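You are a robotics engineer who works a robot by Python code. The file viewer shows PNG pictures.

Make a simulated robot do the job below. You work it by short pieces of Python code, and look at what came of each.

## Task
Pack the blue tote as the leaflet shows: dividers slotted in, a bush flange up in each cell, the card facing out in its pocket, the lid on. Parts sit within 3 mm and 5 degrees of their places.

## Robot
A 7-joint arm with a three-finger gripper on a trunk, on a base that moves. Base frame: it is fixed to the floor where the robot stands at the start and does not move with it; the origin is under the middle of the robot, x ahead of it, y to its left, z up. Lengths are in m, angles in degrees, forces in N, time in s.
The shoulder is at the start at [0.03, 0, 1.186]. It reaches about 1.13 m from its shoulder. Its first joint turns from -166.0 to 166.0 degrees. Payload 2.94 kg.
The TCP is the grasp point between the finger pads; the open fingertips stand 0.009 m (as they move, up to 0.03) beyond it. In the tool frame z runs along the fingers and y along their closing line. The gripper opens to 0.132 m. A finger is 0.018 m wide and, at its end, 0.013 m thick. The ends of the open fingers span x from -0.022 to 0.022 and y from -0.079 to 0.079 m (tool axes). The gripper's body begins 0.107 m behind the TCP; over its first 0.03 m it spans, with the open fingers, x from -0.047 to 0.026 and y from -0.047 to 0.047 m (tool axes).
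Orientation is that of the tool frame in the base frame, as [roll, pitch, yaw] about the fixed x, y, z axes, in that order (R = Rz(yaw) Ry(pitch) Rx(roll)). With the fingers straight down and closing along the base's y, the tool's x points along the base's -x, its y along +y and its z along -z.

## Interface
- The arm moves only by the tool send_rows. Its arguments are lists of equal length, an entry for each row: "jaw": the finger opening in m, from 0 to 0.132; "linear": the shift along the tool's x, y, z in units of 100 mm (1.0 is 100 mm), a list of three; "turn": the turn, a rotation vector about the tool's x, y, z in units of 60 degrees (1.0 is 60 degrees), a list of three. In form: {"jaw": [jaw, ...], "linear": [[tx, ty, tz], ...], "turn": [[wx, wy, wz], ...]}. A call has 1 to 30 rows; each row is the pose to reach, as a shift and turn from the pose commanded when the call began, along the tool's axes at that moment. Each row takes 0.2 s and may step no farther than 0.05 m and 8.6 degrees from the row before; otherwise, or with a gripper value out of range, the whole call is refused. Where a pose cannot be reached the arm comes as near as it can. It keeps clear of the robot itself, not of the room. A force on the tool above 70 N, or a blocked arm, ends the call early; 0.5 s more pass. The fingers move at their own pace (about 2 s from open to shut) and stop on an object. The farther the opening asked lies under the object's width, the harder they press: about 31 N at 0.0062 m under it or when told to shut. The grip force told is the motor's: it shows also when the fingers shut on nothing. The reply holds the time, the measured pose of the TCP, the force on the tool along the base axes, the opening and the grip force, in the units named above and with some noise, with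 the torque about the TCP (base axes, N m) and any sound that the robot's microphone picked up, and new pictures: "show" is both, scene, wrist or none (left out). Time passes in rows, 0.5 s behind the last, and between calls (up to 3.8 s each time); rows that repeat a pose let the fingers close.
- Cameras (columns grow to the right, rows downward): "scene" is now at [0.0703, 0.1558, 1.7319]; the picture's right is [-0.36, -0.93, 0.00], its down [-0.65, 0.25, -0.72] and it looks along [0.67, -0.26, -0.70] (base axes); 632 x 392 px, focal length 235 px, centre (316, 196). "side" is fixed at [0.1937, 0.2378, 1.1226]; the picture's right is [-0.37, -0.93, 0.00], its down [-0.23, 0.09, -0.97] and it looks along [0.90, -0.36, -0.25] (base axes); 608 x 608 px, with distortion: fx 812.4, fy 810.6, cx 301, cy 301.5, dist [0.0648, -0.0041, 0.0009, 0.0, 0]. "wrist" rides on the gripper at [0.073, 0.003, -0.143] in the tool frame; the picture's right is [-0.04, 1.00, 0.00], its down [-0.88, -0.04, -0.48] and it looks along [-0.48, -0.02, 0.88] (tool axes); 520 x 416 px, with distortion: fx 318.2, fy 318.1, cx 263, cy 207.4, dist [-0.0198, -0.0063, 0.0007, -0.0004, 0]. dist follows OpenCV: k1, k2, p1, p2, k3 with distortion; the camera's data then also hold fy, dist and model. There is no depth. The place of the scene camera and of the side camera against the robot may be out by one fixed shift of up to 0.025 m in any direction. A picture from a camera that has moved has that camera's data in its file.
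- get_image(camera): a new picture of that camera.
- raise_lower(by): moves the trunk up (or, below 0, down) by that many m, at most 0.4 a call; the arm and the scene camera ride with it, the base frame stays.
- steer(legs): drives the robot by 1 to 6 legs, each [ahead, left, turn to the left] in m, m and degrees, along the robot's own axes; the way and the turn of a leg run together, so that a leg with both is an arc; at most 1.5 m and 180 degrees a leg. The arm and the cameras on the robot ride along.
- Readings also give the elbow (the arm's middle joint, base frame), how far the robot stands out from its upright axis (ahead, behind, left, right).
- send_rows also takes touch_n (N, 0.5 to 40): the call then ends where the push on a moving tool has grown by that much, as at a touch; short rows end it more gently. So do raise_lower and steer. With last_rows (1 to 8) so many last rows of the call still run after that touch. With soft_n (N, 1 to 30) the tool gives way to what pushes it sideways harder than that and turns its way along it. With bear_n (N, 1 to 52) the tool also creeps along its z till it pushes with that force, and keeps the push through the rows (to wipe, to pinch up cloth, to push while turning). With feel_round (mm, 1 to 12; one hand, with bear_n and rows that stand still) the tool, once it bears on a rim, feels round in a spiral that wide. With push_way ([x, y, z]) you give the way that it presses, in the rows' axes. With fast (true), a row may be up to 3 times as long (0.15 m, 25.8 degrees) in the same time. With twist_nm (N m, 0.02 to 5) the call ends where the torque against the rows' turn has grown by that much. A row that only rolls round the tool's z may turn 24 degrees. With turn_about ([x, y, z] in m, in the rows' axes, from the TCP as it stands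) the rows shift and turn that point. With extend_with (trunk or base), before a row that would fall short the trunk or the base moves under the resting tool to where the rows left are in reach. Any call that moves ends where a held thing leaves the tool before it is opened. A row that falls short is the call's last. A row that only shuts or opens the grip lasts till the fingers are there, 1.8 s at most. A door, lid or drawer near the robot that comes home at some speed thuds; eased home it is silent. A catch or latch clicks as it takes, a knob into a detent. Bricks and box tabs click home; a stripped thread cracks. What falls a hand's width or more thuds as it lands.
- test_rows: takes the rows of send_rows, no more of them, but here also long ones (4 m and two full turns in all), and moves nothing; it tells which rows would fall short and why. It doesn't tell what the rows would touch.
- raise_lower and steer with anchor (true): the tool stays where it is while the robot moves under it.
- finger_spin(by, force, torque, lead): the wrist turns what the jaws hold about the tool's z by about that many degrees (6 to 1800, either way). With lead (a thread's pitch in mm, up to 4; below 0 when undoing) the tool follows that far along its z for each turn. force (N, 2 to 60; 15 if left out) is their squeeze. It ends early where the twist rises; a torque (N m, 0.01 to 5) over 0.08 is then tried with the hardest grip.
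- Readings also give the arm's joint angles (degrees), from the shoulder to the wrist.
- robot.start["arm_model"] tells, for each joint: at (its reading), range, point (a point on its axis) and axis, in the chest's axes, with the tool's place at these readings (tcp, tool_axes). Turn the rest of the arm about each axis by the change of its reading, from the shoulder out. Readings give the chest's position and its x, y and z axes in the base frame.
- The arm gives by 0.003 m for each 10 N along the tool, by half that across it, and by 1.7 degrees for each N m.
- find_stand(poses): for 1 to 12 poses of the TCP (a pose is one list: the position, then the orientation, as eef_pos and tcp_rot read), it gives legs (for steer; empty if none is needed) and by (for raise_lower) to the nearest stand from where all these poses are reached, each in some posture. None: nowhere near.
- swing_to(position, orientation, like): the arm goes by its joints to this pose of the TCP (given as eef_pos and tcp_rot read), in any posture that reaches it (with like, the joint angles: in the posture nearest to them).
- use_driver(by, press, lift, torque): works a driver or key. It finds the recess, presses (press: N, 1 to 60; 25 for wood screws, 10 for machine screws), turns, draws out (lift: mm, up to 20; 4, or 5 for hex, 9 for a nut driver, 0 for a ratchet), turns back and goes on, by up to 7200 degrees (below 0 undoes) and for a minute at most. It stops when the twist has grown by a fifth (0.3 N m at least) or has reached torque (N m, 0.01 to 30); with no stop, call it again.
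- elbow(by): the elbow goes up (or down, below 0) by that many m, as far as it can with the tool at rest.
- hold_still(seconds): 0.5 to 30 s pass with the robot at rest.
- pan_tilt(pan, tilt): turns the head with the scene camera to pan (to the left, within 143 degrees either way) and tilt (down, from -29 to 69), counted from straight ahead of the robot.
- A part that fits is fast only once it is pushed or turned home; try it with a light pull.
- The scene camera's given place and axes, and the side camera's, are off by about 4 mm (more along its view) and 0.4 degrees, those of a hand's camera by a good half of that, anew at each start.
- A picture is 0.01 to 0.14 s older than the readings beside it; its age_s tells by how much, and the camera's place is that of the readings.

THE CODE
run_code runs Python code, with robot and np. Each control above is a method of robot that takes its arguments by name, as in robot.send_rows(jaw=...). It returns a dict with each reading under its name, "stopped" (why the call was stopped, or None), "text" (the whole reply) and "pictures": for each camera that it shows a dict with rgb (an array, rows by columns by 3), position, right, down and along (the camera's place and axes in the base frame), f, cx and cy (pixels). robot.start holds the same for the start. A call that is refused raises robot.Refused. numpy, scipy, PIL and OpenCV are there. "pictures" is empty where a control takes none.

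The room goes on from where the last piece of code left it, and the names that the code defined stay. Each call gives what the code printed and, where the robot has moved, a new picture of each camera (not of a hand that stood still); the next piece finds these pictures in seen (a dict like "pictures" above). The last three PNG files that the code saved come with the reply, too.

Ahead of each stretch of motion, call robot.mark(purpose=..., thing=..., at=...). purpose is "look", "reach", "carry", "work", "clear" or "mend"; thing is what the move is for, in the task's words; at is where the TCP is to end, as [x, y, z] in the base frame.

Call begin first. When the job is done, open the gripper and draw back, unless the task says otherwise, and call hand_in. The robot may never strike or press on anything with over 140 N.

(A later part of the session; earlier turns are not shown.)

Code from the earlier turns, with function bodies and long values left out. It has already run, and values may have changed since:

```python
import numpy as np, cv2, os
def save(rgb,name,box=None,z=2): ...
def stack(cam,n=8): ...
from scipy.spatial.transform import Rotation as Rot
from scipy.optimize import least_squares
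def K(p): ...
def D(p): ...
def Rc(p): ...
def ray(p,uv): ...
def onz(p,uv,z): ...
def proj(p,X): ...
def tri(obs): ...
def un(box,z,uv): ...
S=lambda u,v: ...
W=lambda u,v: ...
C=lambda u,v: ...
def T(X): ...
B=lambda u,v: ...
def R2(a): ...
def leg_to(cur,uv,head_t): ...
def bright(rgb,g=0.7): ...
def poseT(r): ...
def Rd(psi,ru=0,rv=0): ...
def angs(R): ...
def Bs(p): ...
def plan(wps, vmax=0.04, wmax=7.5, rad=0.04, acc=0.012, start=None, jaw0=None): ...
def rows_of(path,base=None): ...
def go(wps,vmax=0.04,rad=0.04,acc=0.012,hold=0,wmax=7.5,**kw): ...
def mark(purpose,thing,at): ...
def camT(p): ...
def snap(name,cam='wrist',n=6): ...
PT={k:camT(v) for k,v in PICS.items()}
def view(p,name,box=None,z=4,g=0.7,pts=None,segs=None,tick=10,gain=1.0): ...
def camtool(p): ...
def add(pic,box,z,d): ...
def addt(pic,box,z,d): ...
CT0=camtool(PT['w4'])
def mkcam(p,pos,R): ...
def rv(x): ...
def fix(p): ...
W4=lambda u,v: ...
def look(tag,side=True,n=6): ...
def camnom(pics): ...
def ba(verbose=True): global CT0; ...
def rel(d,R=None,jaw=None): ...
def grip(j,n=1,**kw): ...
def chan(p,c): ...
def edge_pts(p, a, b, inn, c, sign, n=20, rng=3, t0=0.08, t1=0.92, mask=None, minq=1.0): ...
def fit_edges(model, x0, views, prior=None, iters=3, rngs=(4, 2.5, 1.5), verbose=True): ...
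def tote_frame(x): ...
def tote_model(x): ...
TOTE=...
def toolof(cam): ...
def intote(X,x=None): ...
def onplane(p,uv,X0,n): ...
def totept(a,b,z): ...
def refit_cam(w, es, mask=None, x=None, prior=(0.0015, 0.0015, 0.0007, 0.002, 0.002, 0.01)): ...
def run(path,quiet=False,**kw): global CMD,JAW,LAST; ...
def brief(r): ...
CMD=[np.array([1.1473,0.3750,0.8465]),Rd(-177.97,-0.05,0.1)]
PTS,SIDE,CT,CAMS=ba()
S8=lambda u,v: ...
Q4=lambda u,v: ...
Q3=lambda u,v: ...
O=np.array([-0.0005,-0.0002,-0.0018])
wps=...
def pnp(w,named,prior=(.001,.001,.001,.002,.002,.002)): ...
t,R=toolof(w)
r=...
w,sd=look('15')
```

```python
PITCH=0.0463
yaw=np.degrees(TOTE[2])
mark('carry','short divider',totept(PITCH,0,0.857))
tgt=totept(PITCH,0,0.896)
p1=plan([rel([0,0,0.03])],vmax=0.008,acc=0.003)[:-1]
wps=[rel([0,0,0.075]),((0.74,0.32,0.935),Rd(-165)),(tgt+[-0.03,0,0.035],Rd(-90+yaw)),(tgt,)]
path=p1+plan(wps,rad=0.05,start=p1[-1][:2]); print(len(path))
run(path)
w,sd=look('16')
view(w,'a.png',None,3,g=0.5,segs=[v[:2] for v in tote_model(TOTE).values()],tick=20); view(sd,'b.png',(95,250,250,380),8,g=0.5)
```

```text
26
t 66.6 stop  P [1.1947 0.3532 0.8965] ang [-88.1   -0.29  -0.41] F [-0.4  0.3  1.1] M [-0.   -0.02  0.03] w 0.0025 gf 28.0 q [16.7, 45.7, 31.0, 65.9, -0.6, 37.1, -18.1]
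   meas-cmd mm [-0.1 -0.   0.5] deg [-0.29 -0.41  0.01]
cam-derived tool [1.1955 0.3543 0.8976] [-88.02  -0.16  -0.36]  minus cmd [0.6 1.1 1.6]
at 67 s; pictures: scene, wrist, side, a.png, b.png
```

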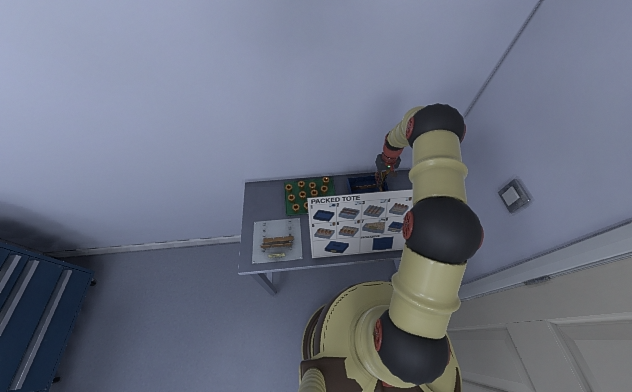

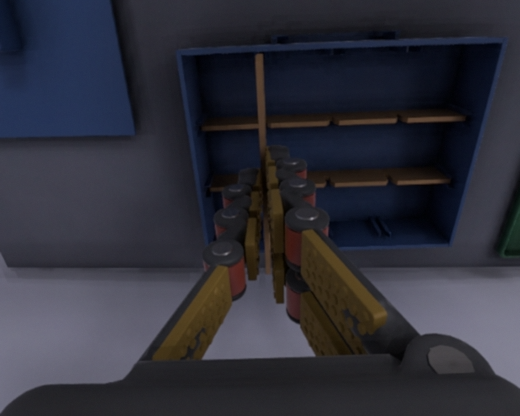

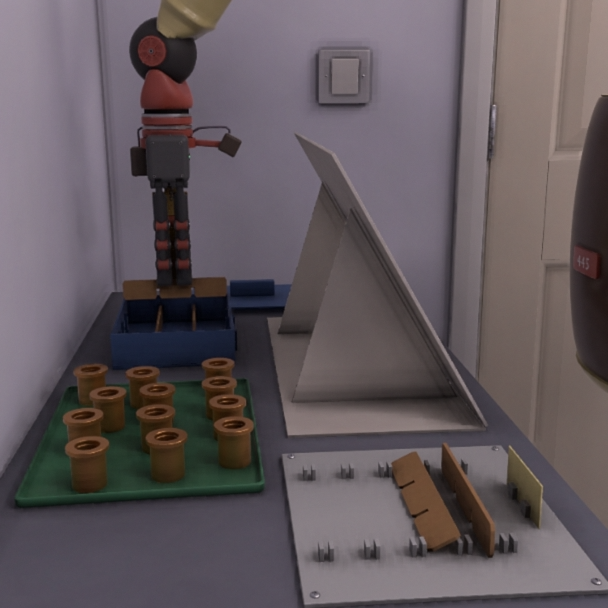

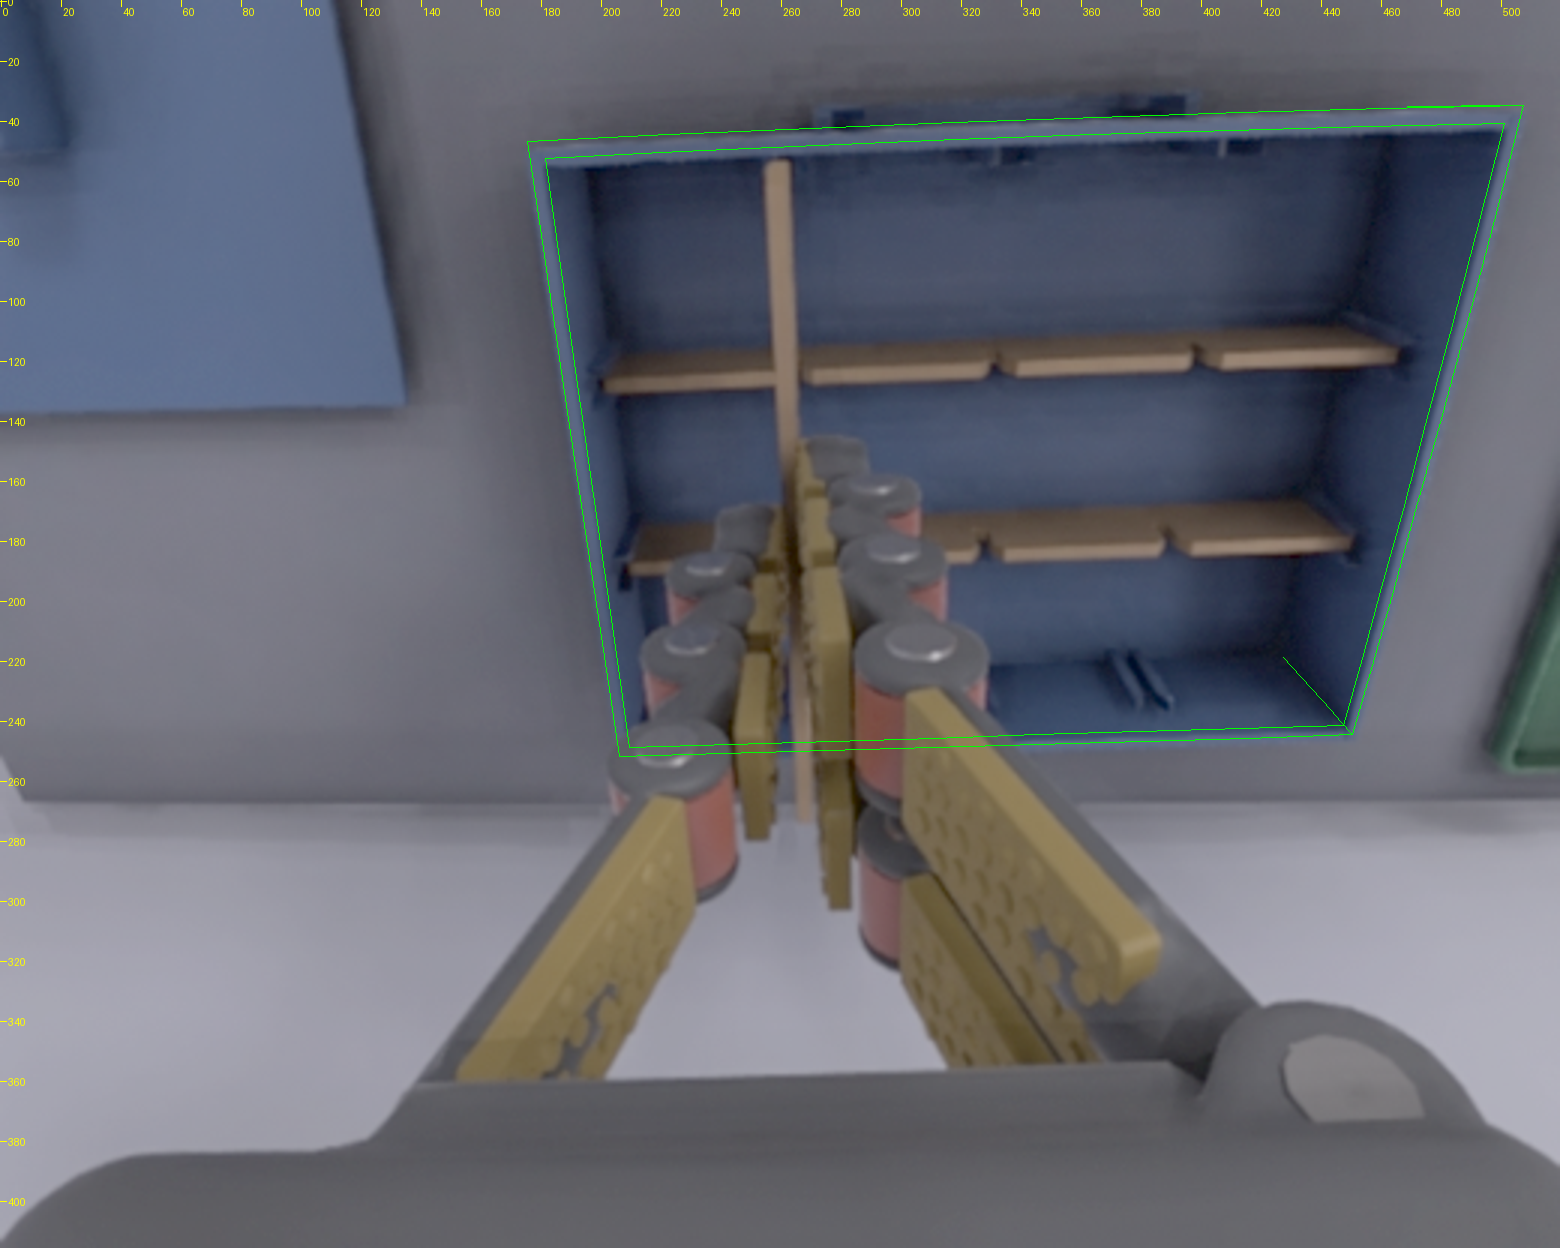

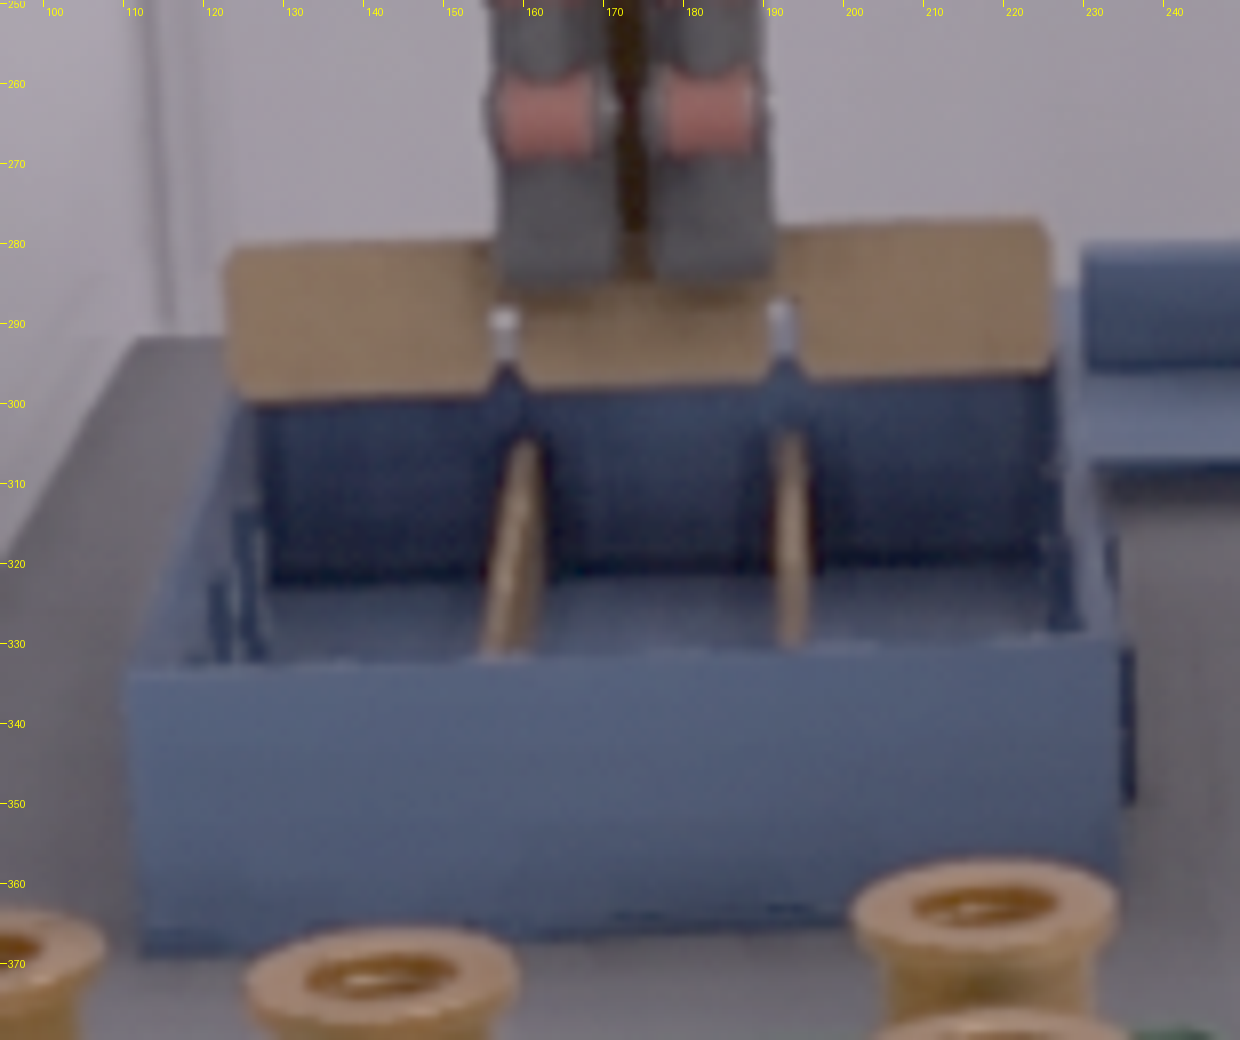

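```python
def joint_fit(w,es,mask,sd=None,ses=None,dims=False,verbose=True):
    # tote pose (and size) together with a small correction of the hand camera
    o=w['position']; T0=TOTE.copy()
    def model(x):
        xx=T0.copy(); xx[:7]=x[:7]; M0=tote_model(xx); d=x[7:]; R=rv(d[3:])
        M={k:(o+R.T@(a-o-d[:3]),o+R.T@(b-o-d[:3]),n) for k,(a,b,n) in M0.items()}; M.update({'s'+k:v for k,v in M0.items()}); return M
    views=[(w,es,mask)]+([(sd,[('s'+e[0],)+tuple(e[1:]) for e in ses],None)] if sd else [])
    pr=[.002,.002,.01]+([.0007,.002,.002,.0005] if dims else [1e-5]*4)+[.0004,.0004,.0005,.001,.001,.001]
    x=fit_edges(model,np.r_[T0,np.zeros(6)],views,prior=pr,rngs=(6,3,1.5),verbose=verbose); d=x[7:]
    print('tote',x[:7],np.degrees(x[2]).round(2),'cam shift',(d[:3]*1e3).round(1),np.degrees(d[3:]).round(2))
    return x[:7],mkcam(w,o+d[:3],rv(d[3:])@Rc(w))
def avgcam(tag):
    p=PT['w'+tag]; t,R=p['tool']; R2_=Rc(p)@CT0[1].T; t2=p['position']-R2_@CT0[0]
    t=(t+t2)/2; R=rv(Rot.from_matrix(R2_@R.T).as_rotvec()/2)@R
    return mkcam(p,t+R@CT[0],R@CT[1])
def fingermask(u): return u[1]>140 and 196<u[0]<335+max(0,u[1]-235)*1.1
ES_V=[('on','blue',1),('of','blue',1),('or','blue',1,0.02,0.22),('or','blue',1,0.8,0.98),('ol','blue',1),('in','L',-1),('if','L',-1),('il','L',-1)]
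SES=[('ol','blue',1,0.05,0.5),('vl','blue',1)]
w=avgcam('16'); sd=fix(PT['s16'])
X7,w=joint_fit(w,ES_V,fingermask,sd,SES,dims=True)
TOTE=X7; t,R=toolof(w); print(t,intote(t),angs(R))
zt=t[2]-0.0248
for uv,dz in(((258.7,53),-0.002),((260.7,100),0),((262,135),0),((267.7,273.3),0)):
    X=onz(w,uv,zt+dz); print(uv,intote(X).round(1),(R.T@(X-t)*1e3).round(1))
for uv in ((331,123),(398.5,120.5),(327.5,184),(389,182),(201,127.5),(465,117.5),(210,189),(450,180.5)): print('long',uv,intote(onz(w,uv,0.8243)).round(1))
c,e1,e2=tote_frame(TOTE)
for uv in((157.6,290),(192.1,289),(122.6,284),(226.0,281),(175,297.8),(140,279.8),(210,277.3)): print('held',uv,intote(onplane(sd,uv,t-e1*0.0015,e1)).round(1))
for uv in((159.2,313),(193.5,311.5)): print('long',uv,intote(onplane(sd,uv,t,e1)).round(1))
view(w,'a.png',(160,20,520,270),4.3,g=0.5,segs=[v[:2] for v in tote_model(TOTE).values()])
```

```text
[(0, 'on', 20, -0.09, 0.07), (0, 'of', 13, 0.01, 0.08), (0, 'or', 20, 0.05, 0.28), (0, 'or', 20, -0.0, 0.21), (0, 'ol', 8, 0.2, 0.03), (0, 'in', 20, 0.02, 0.06), (0, 'if', 9, -0.08, 0.08), (0, 'il', 8, -0.09, 0.17), (1, 'sol', 20, -0.1, 0.09), (1, 'svl', 20, 0.0, 0.1)]
tote [1.1483 0.351  0.0346 0.8378 0.1912 0.1449 0.0029] 1.98 cam shift [ 0.  -0.8 -0.6] [-0.04 -0.01  0.01]
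[1.1951 0.3529 0.8964] [46.8879  0.3105 58.5181] [-88.048   -0.2627  -0.3889]
(258.7, 53) [ 46.8 -69.2  31.7] [69.4  0.3 27.1]
(260.7, 100) [ 46.8 -47.4  33.7] [47.6  0.3 25. ]
(262, 135) [ 46.9 -29.2  33.7] [29.4  0.1 24.9]
(267.7, 273.3) [47.2 65.6 33.7] [-65.4  -0.1  24.5]
long (331, 123) [  0.9 -22.9 -13.5]
long (398.5, 120.5) [-44.7 -22.9 -13.5]
long (327.5, 184) [  1.   22.2 -13.5]
long (389, 182) [-44.5  22.3 -13.5]
long (201, 127.5) [ 89.3 -23.4 -13.5]
long (465, 117.5) [-89.6 -23.5 -13.5]
long (210, 189) [ 88.6  22.8 -13.5]
long (450, 180.5) [-89.8  22.7 -13.5]
held (157.6, 290) [45.4 23.2 17.7]
held (192.1, 289) [ 45.4 -22.5  17.5]
held (122.6, 284) [45.4 68.4 27.5]
held (226.0, 281) [ 45.4 -68.1  27.1]
held (175, 297.8) [45.4  0.7  6.1]
held (140, 279.8) [45.4 45.5 32.5]
held (210, 277.3) [ 45.4 -46.9  32.9]
long (159.2, 313) [ 46.9  22.7 -14.7]
long (193.5, 311.5) [ 46.9 -23.2 -14.3]
at 67 s; pictures: a.png
```

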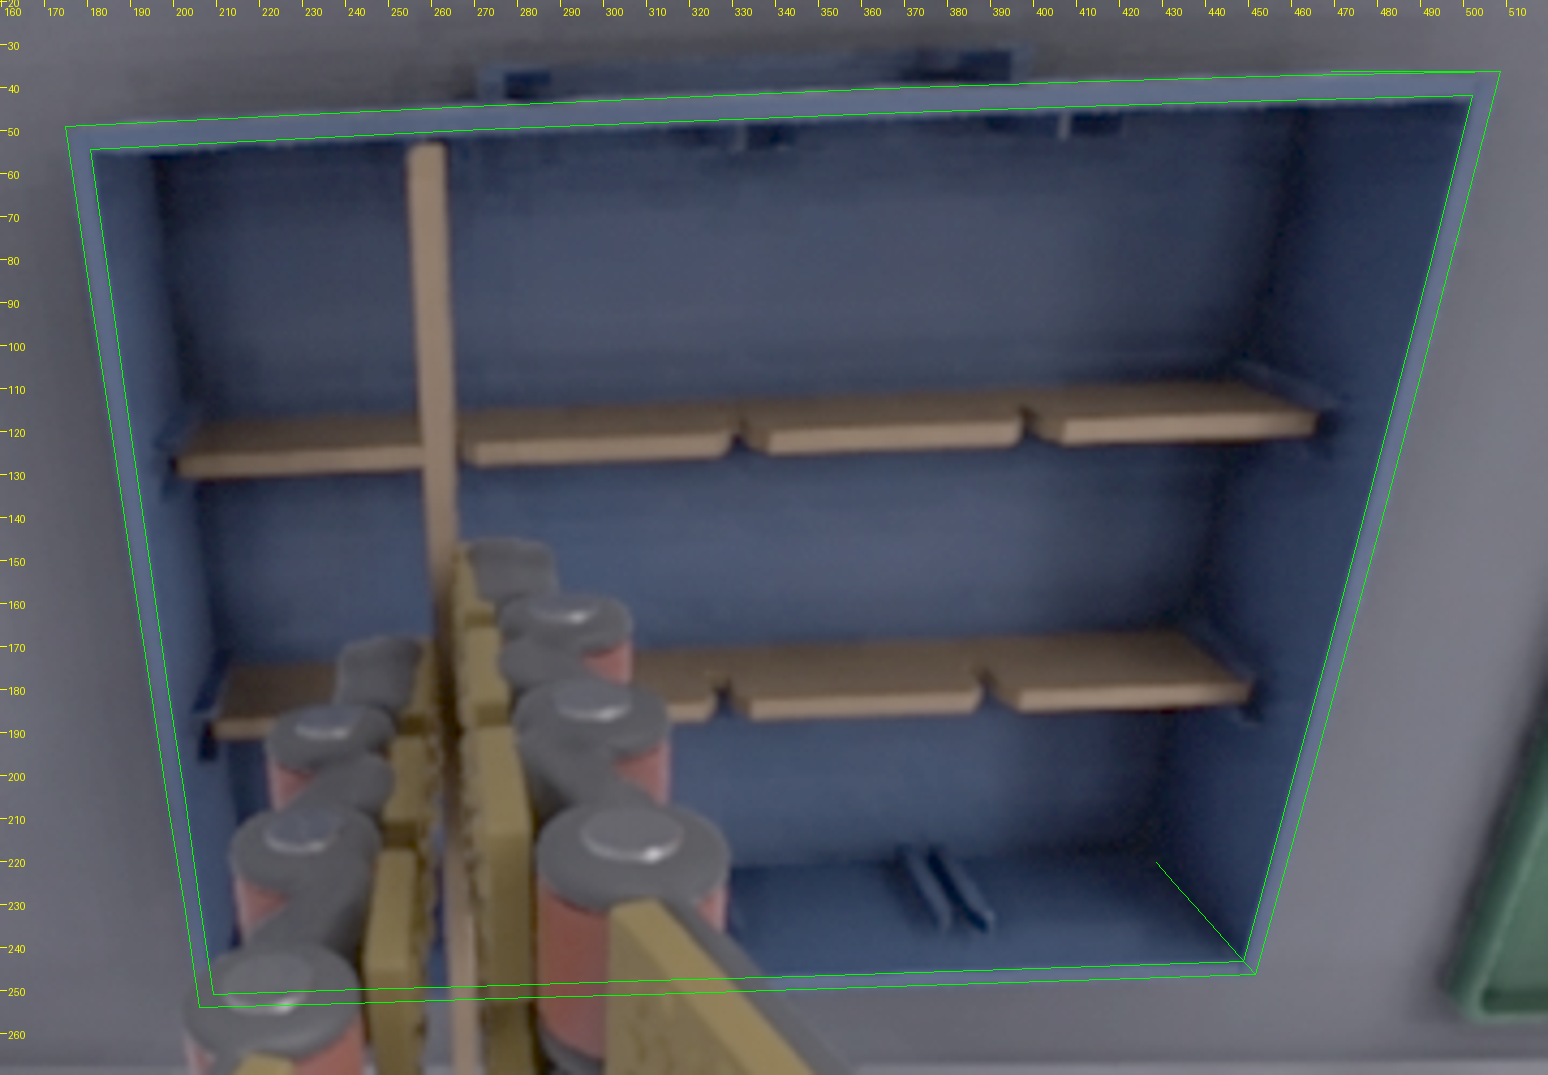

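```python
mark('work','short divider',totept(0.046,0,0.858))
Rn=rv(np.radians([0.2,0.25,0]))@CMD[1]
r=go([rel([-0.0008,-0.0007,-0.004],Rn),rel([-0.0008,-0.0007,-0.038])],vmax=0.005,acc=0.002,rad=0.001,touch_n=5)
w,sd=look('17')
view(w,'a.png',(130,20,520,300),4,g=0.5); view(sd,'b.png',(95,250,250,380),8,g=0.5)
```

```text
t 69.1 stop  P [1.1941 0.3529 0.858 ] ang [-88.1    0.4    0.01] F [0.8 0.8 0.5] M [-0.    0.01  0.01] w 0.0025 gf 27.7 q [17.0, 49.4, 31.5, 64.0, 0.5, 34.5, -19.2]
   meas-cmd mm [ 0.   0.4 -0. ] deg [ 0.2  -0.24  0.01]
cam-derived tool [1.1959 0.3542 0.8579] [-87.94   0.3    0.04]  minus cmd [ 1.8  1.6 -0.1]
at 69 s; pictures: scene, wrist, side, a.png, b.png
```

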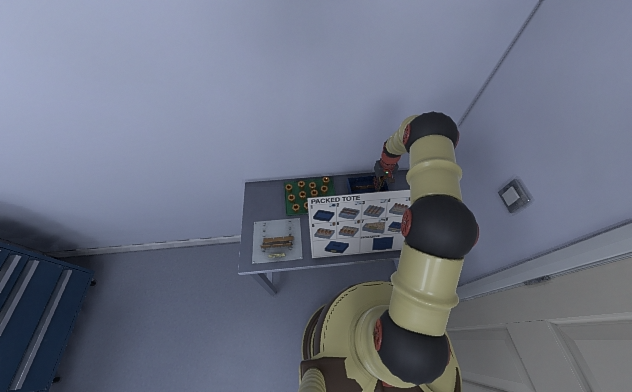

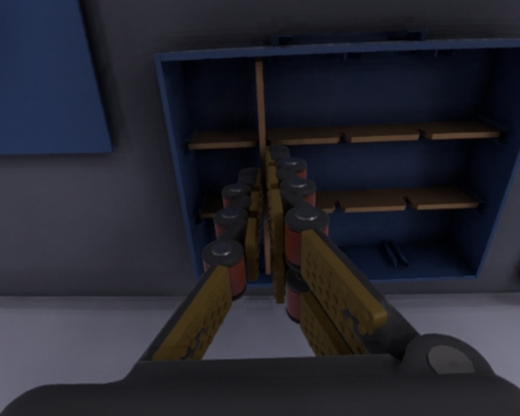

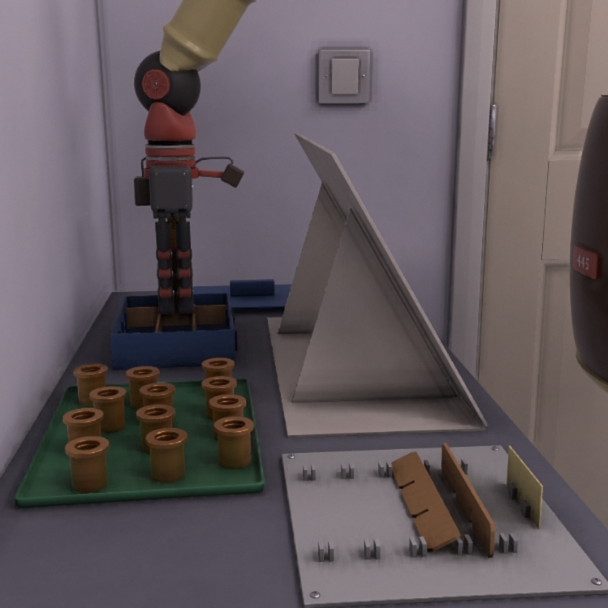

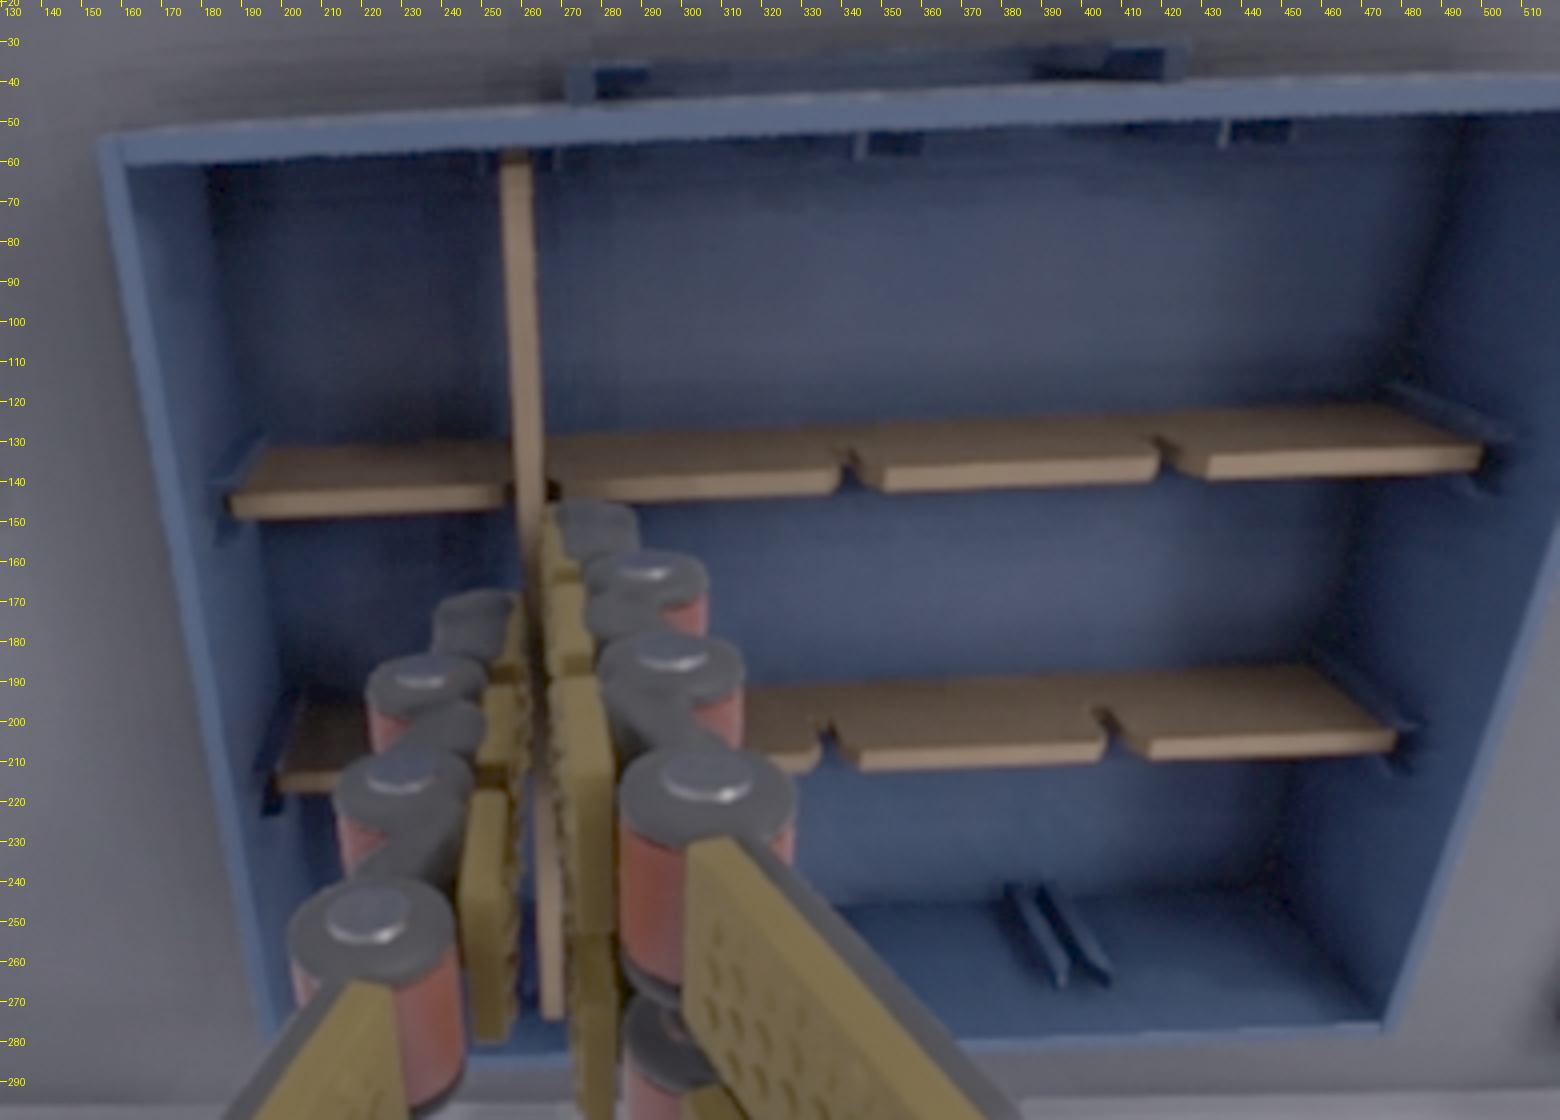

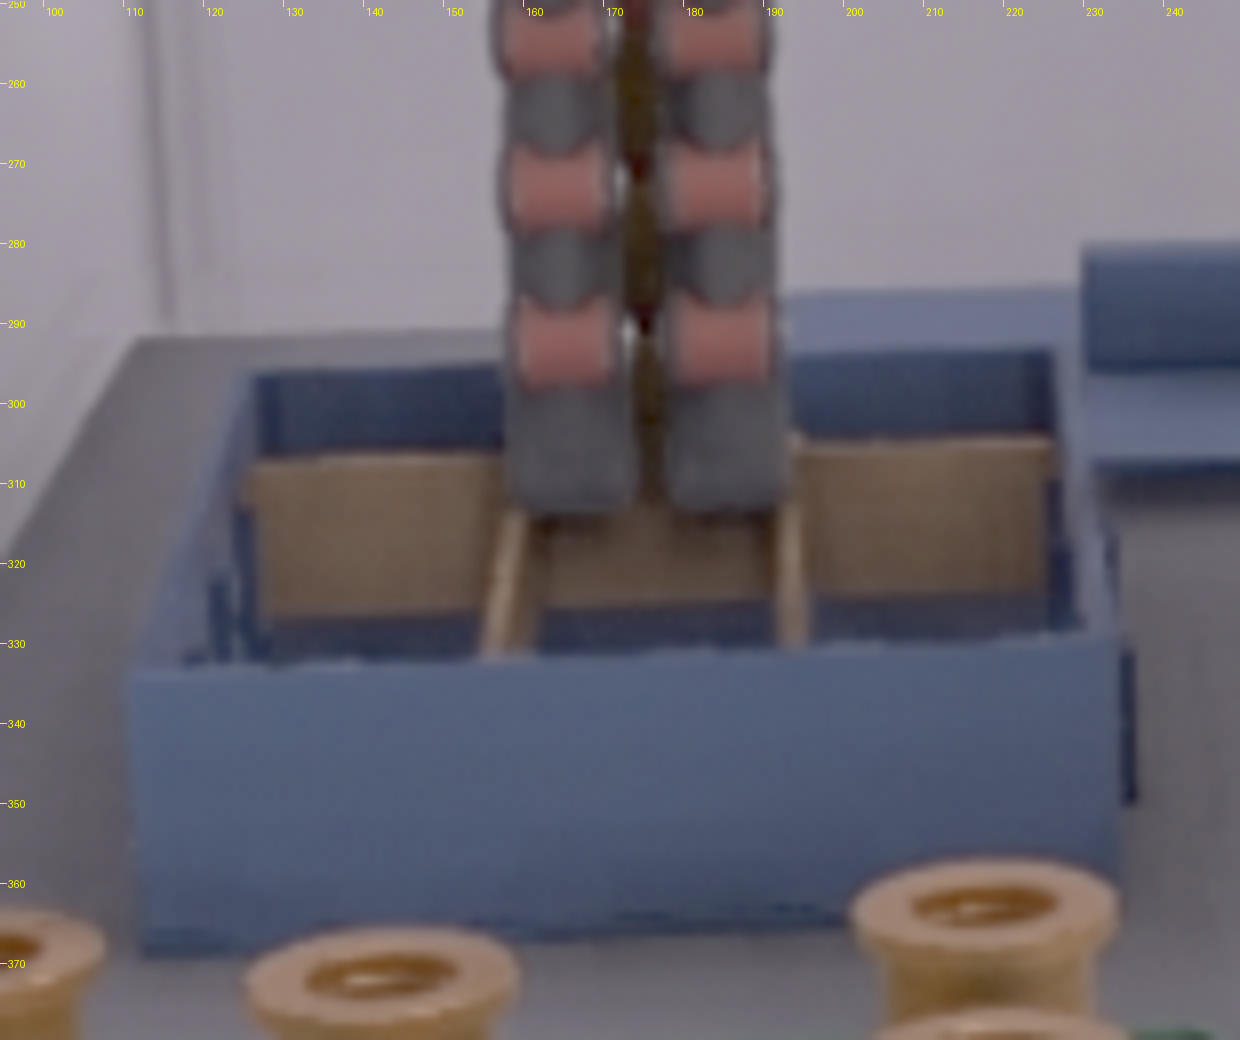

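```python
mark('clear','short divider',CMD[0]+[0,0,0.05])
grip(0.010,1)
w,sd=look('18')
view(w,'a.png',(130,20,520,300),4,g=0.5); view(sd,'b.png',(95,250,250,380),8,g=0.5)
```

```text
t 70.1 stop  P [1.1944 0.3525 0.8595] ang [-88.     0.4    0.01] F [ 1.1 -0.4  0.3] M [ 0.01 -0.01  0.05] w 0.0098 gf 0.1 q [16.9, 49.4, 31.5, 63.9, 0.5, 34.6, -19.2]
    ['mean force: [-0.03, 0.04, 0.01]']
   meas-cmd mm [ 0.4 -0.   1.5] deg [ 0.2  -0.24  0.11]
cam-derived tool [1.1956 0.3532 0.8587] [-88.02   0.24   0.15]  minus cmd [1.6 0.6 0.7]
at 70 s; pictures: scene, wrist, side, a.png, b.png
```

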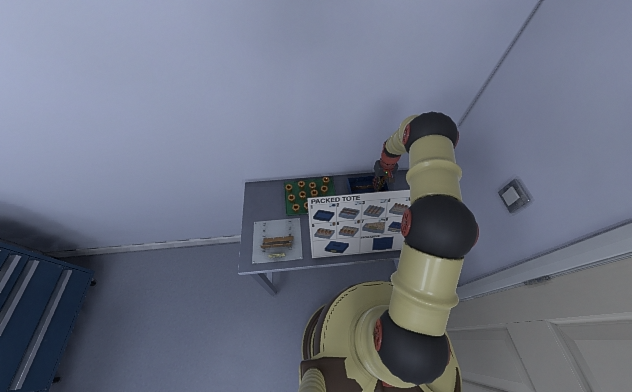

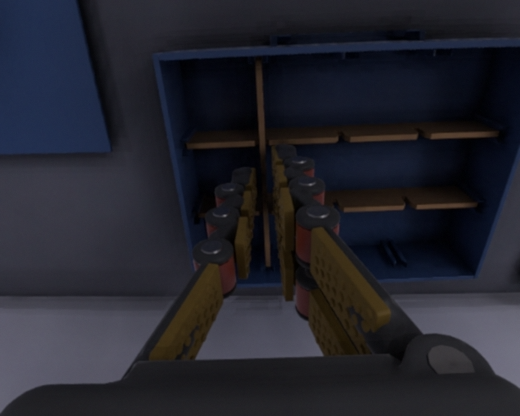

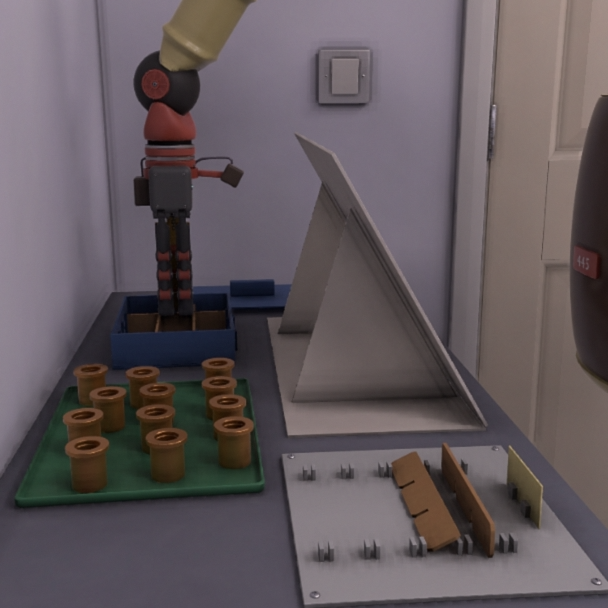

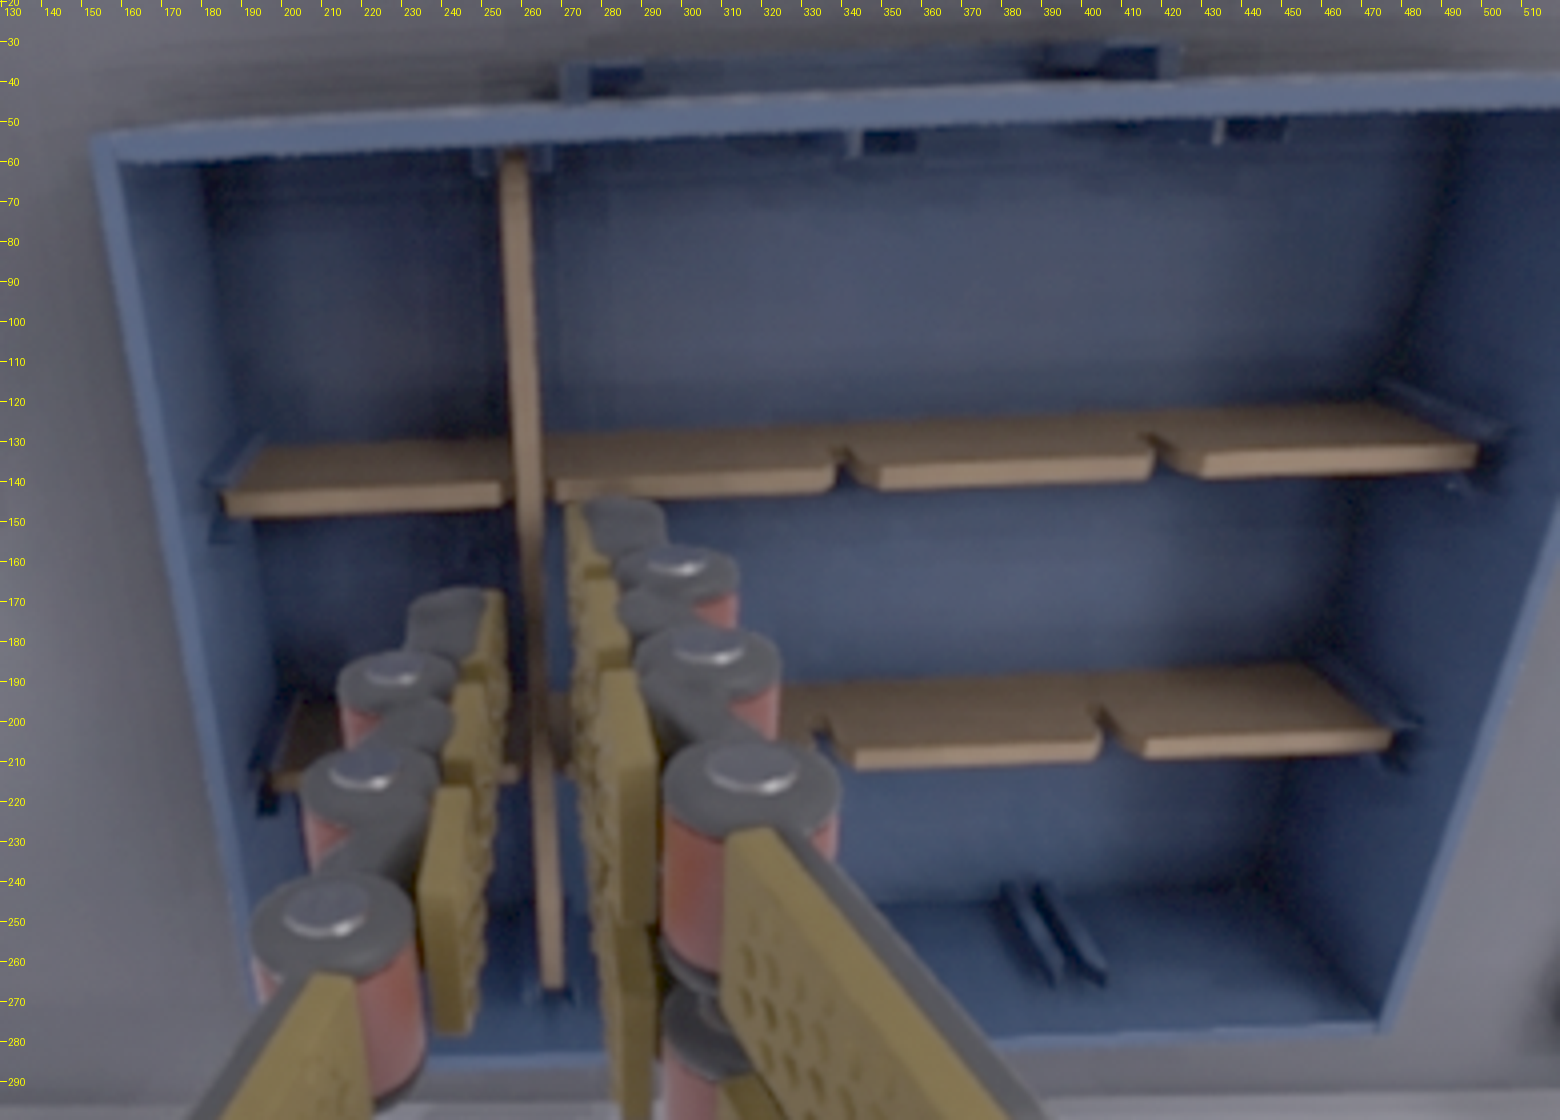

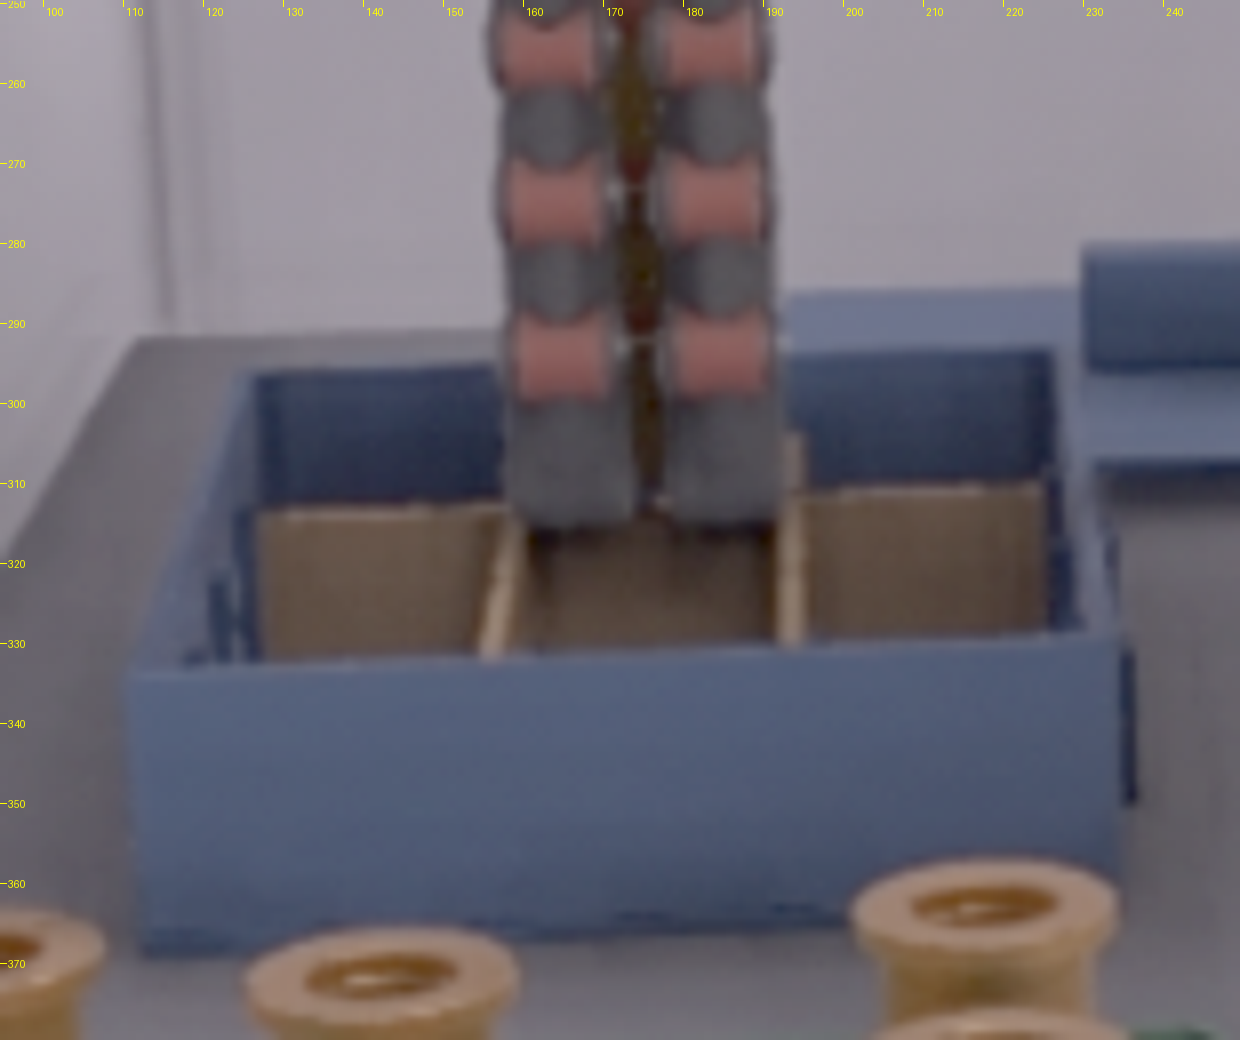

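```python
mark('reach','second short divider',(0.6808,0.103,0.849))
O=np.array([0.0006,-0.0007,-0.0022])
wps=[rel([0,0,0.055]),((0.76,0.31,0.915),Rd(-160)),((0.6808,0.115,0.90),Rd(-180.7,0.1,0.1)),(np.array([0.6808,0.103,0.866])-O,)]
run(plan(wps,rad=0.05))
w,sd=look('19')
w=avgcam('19'); t,R=toolof(w); print(t,angs(R))
view(sd,'a.png',(390,400,520,570),9); view(w,'b.png',(160,0,370,300),5,tick=10)
```

```text
t 75.5 stop  P [0.6802 0.1042 0.8677] ang [-180.6    0.1   -0.3] F [-0.1 -0.3  1. ] M [ 0.   -0.01  0.01] w 0.0098 gf 0.1 q [-38.6, 30.2, 44.4, 87.5, -0.9, 17.7, 130.2]
   meas-cmd mm [ 0.   0.5 -0.5] deg [-0.  -0.4  0.1]
cam-derived tool [0.681  0.1034 0.866 ] [-180.66    0.13   -0.22]  minus cmd [ 0.8 -0.3 -2.2]
[0.6806 0.1038 0.8668] [-180.6315    0.1158   -0.263 ]
at 76 s; pictures: scene, wrist, side, a.png, b.png
```

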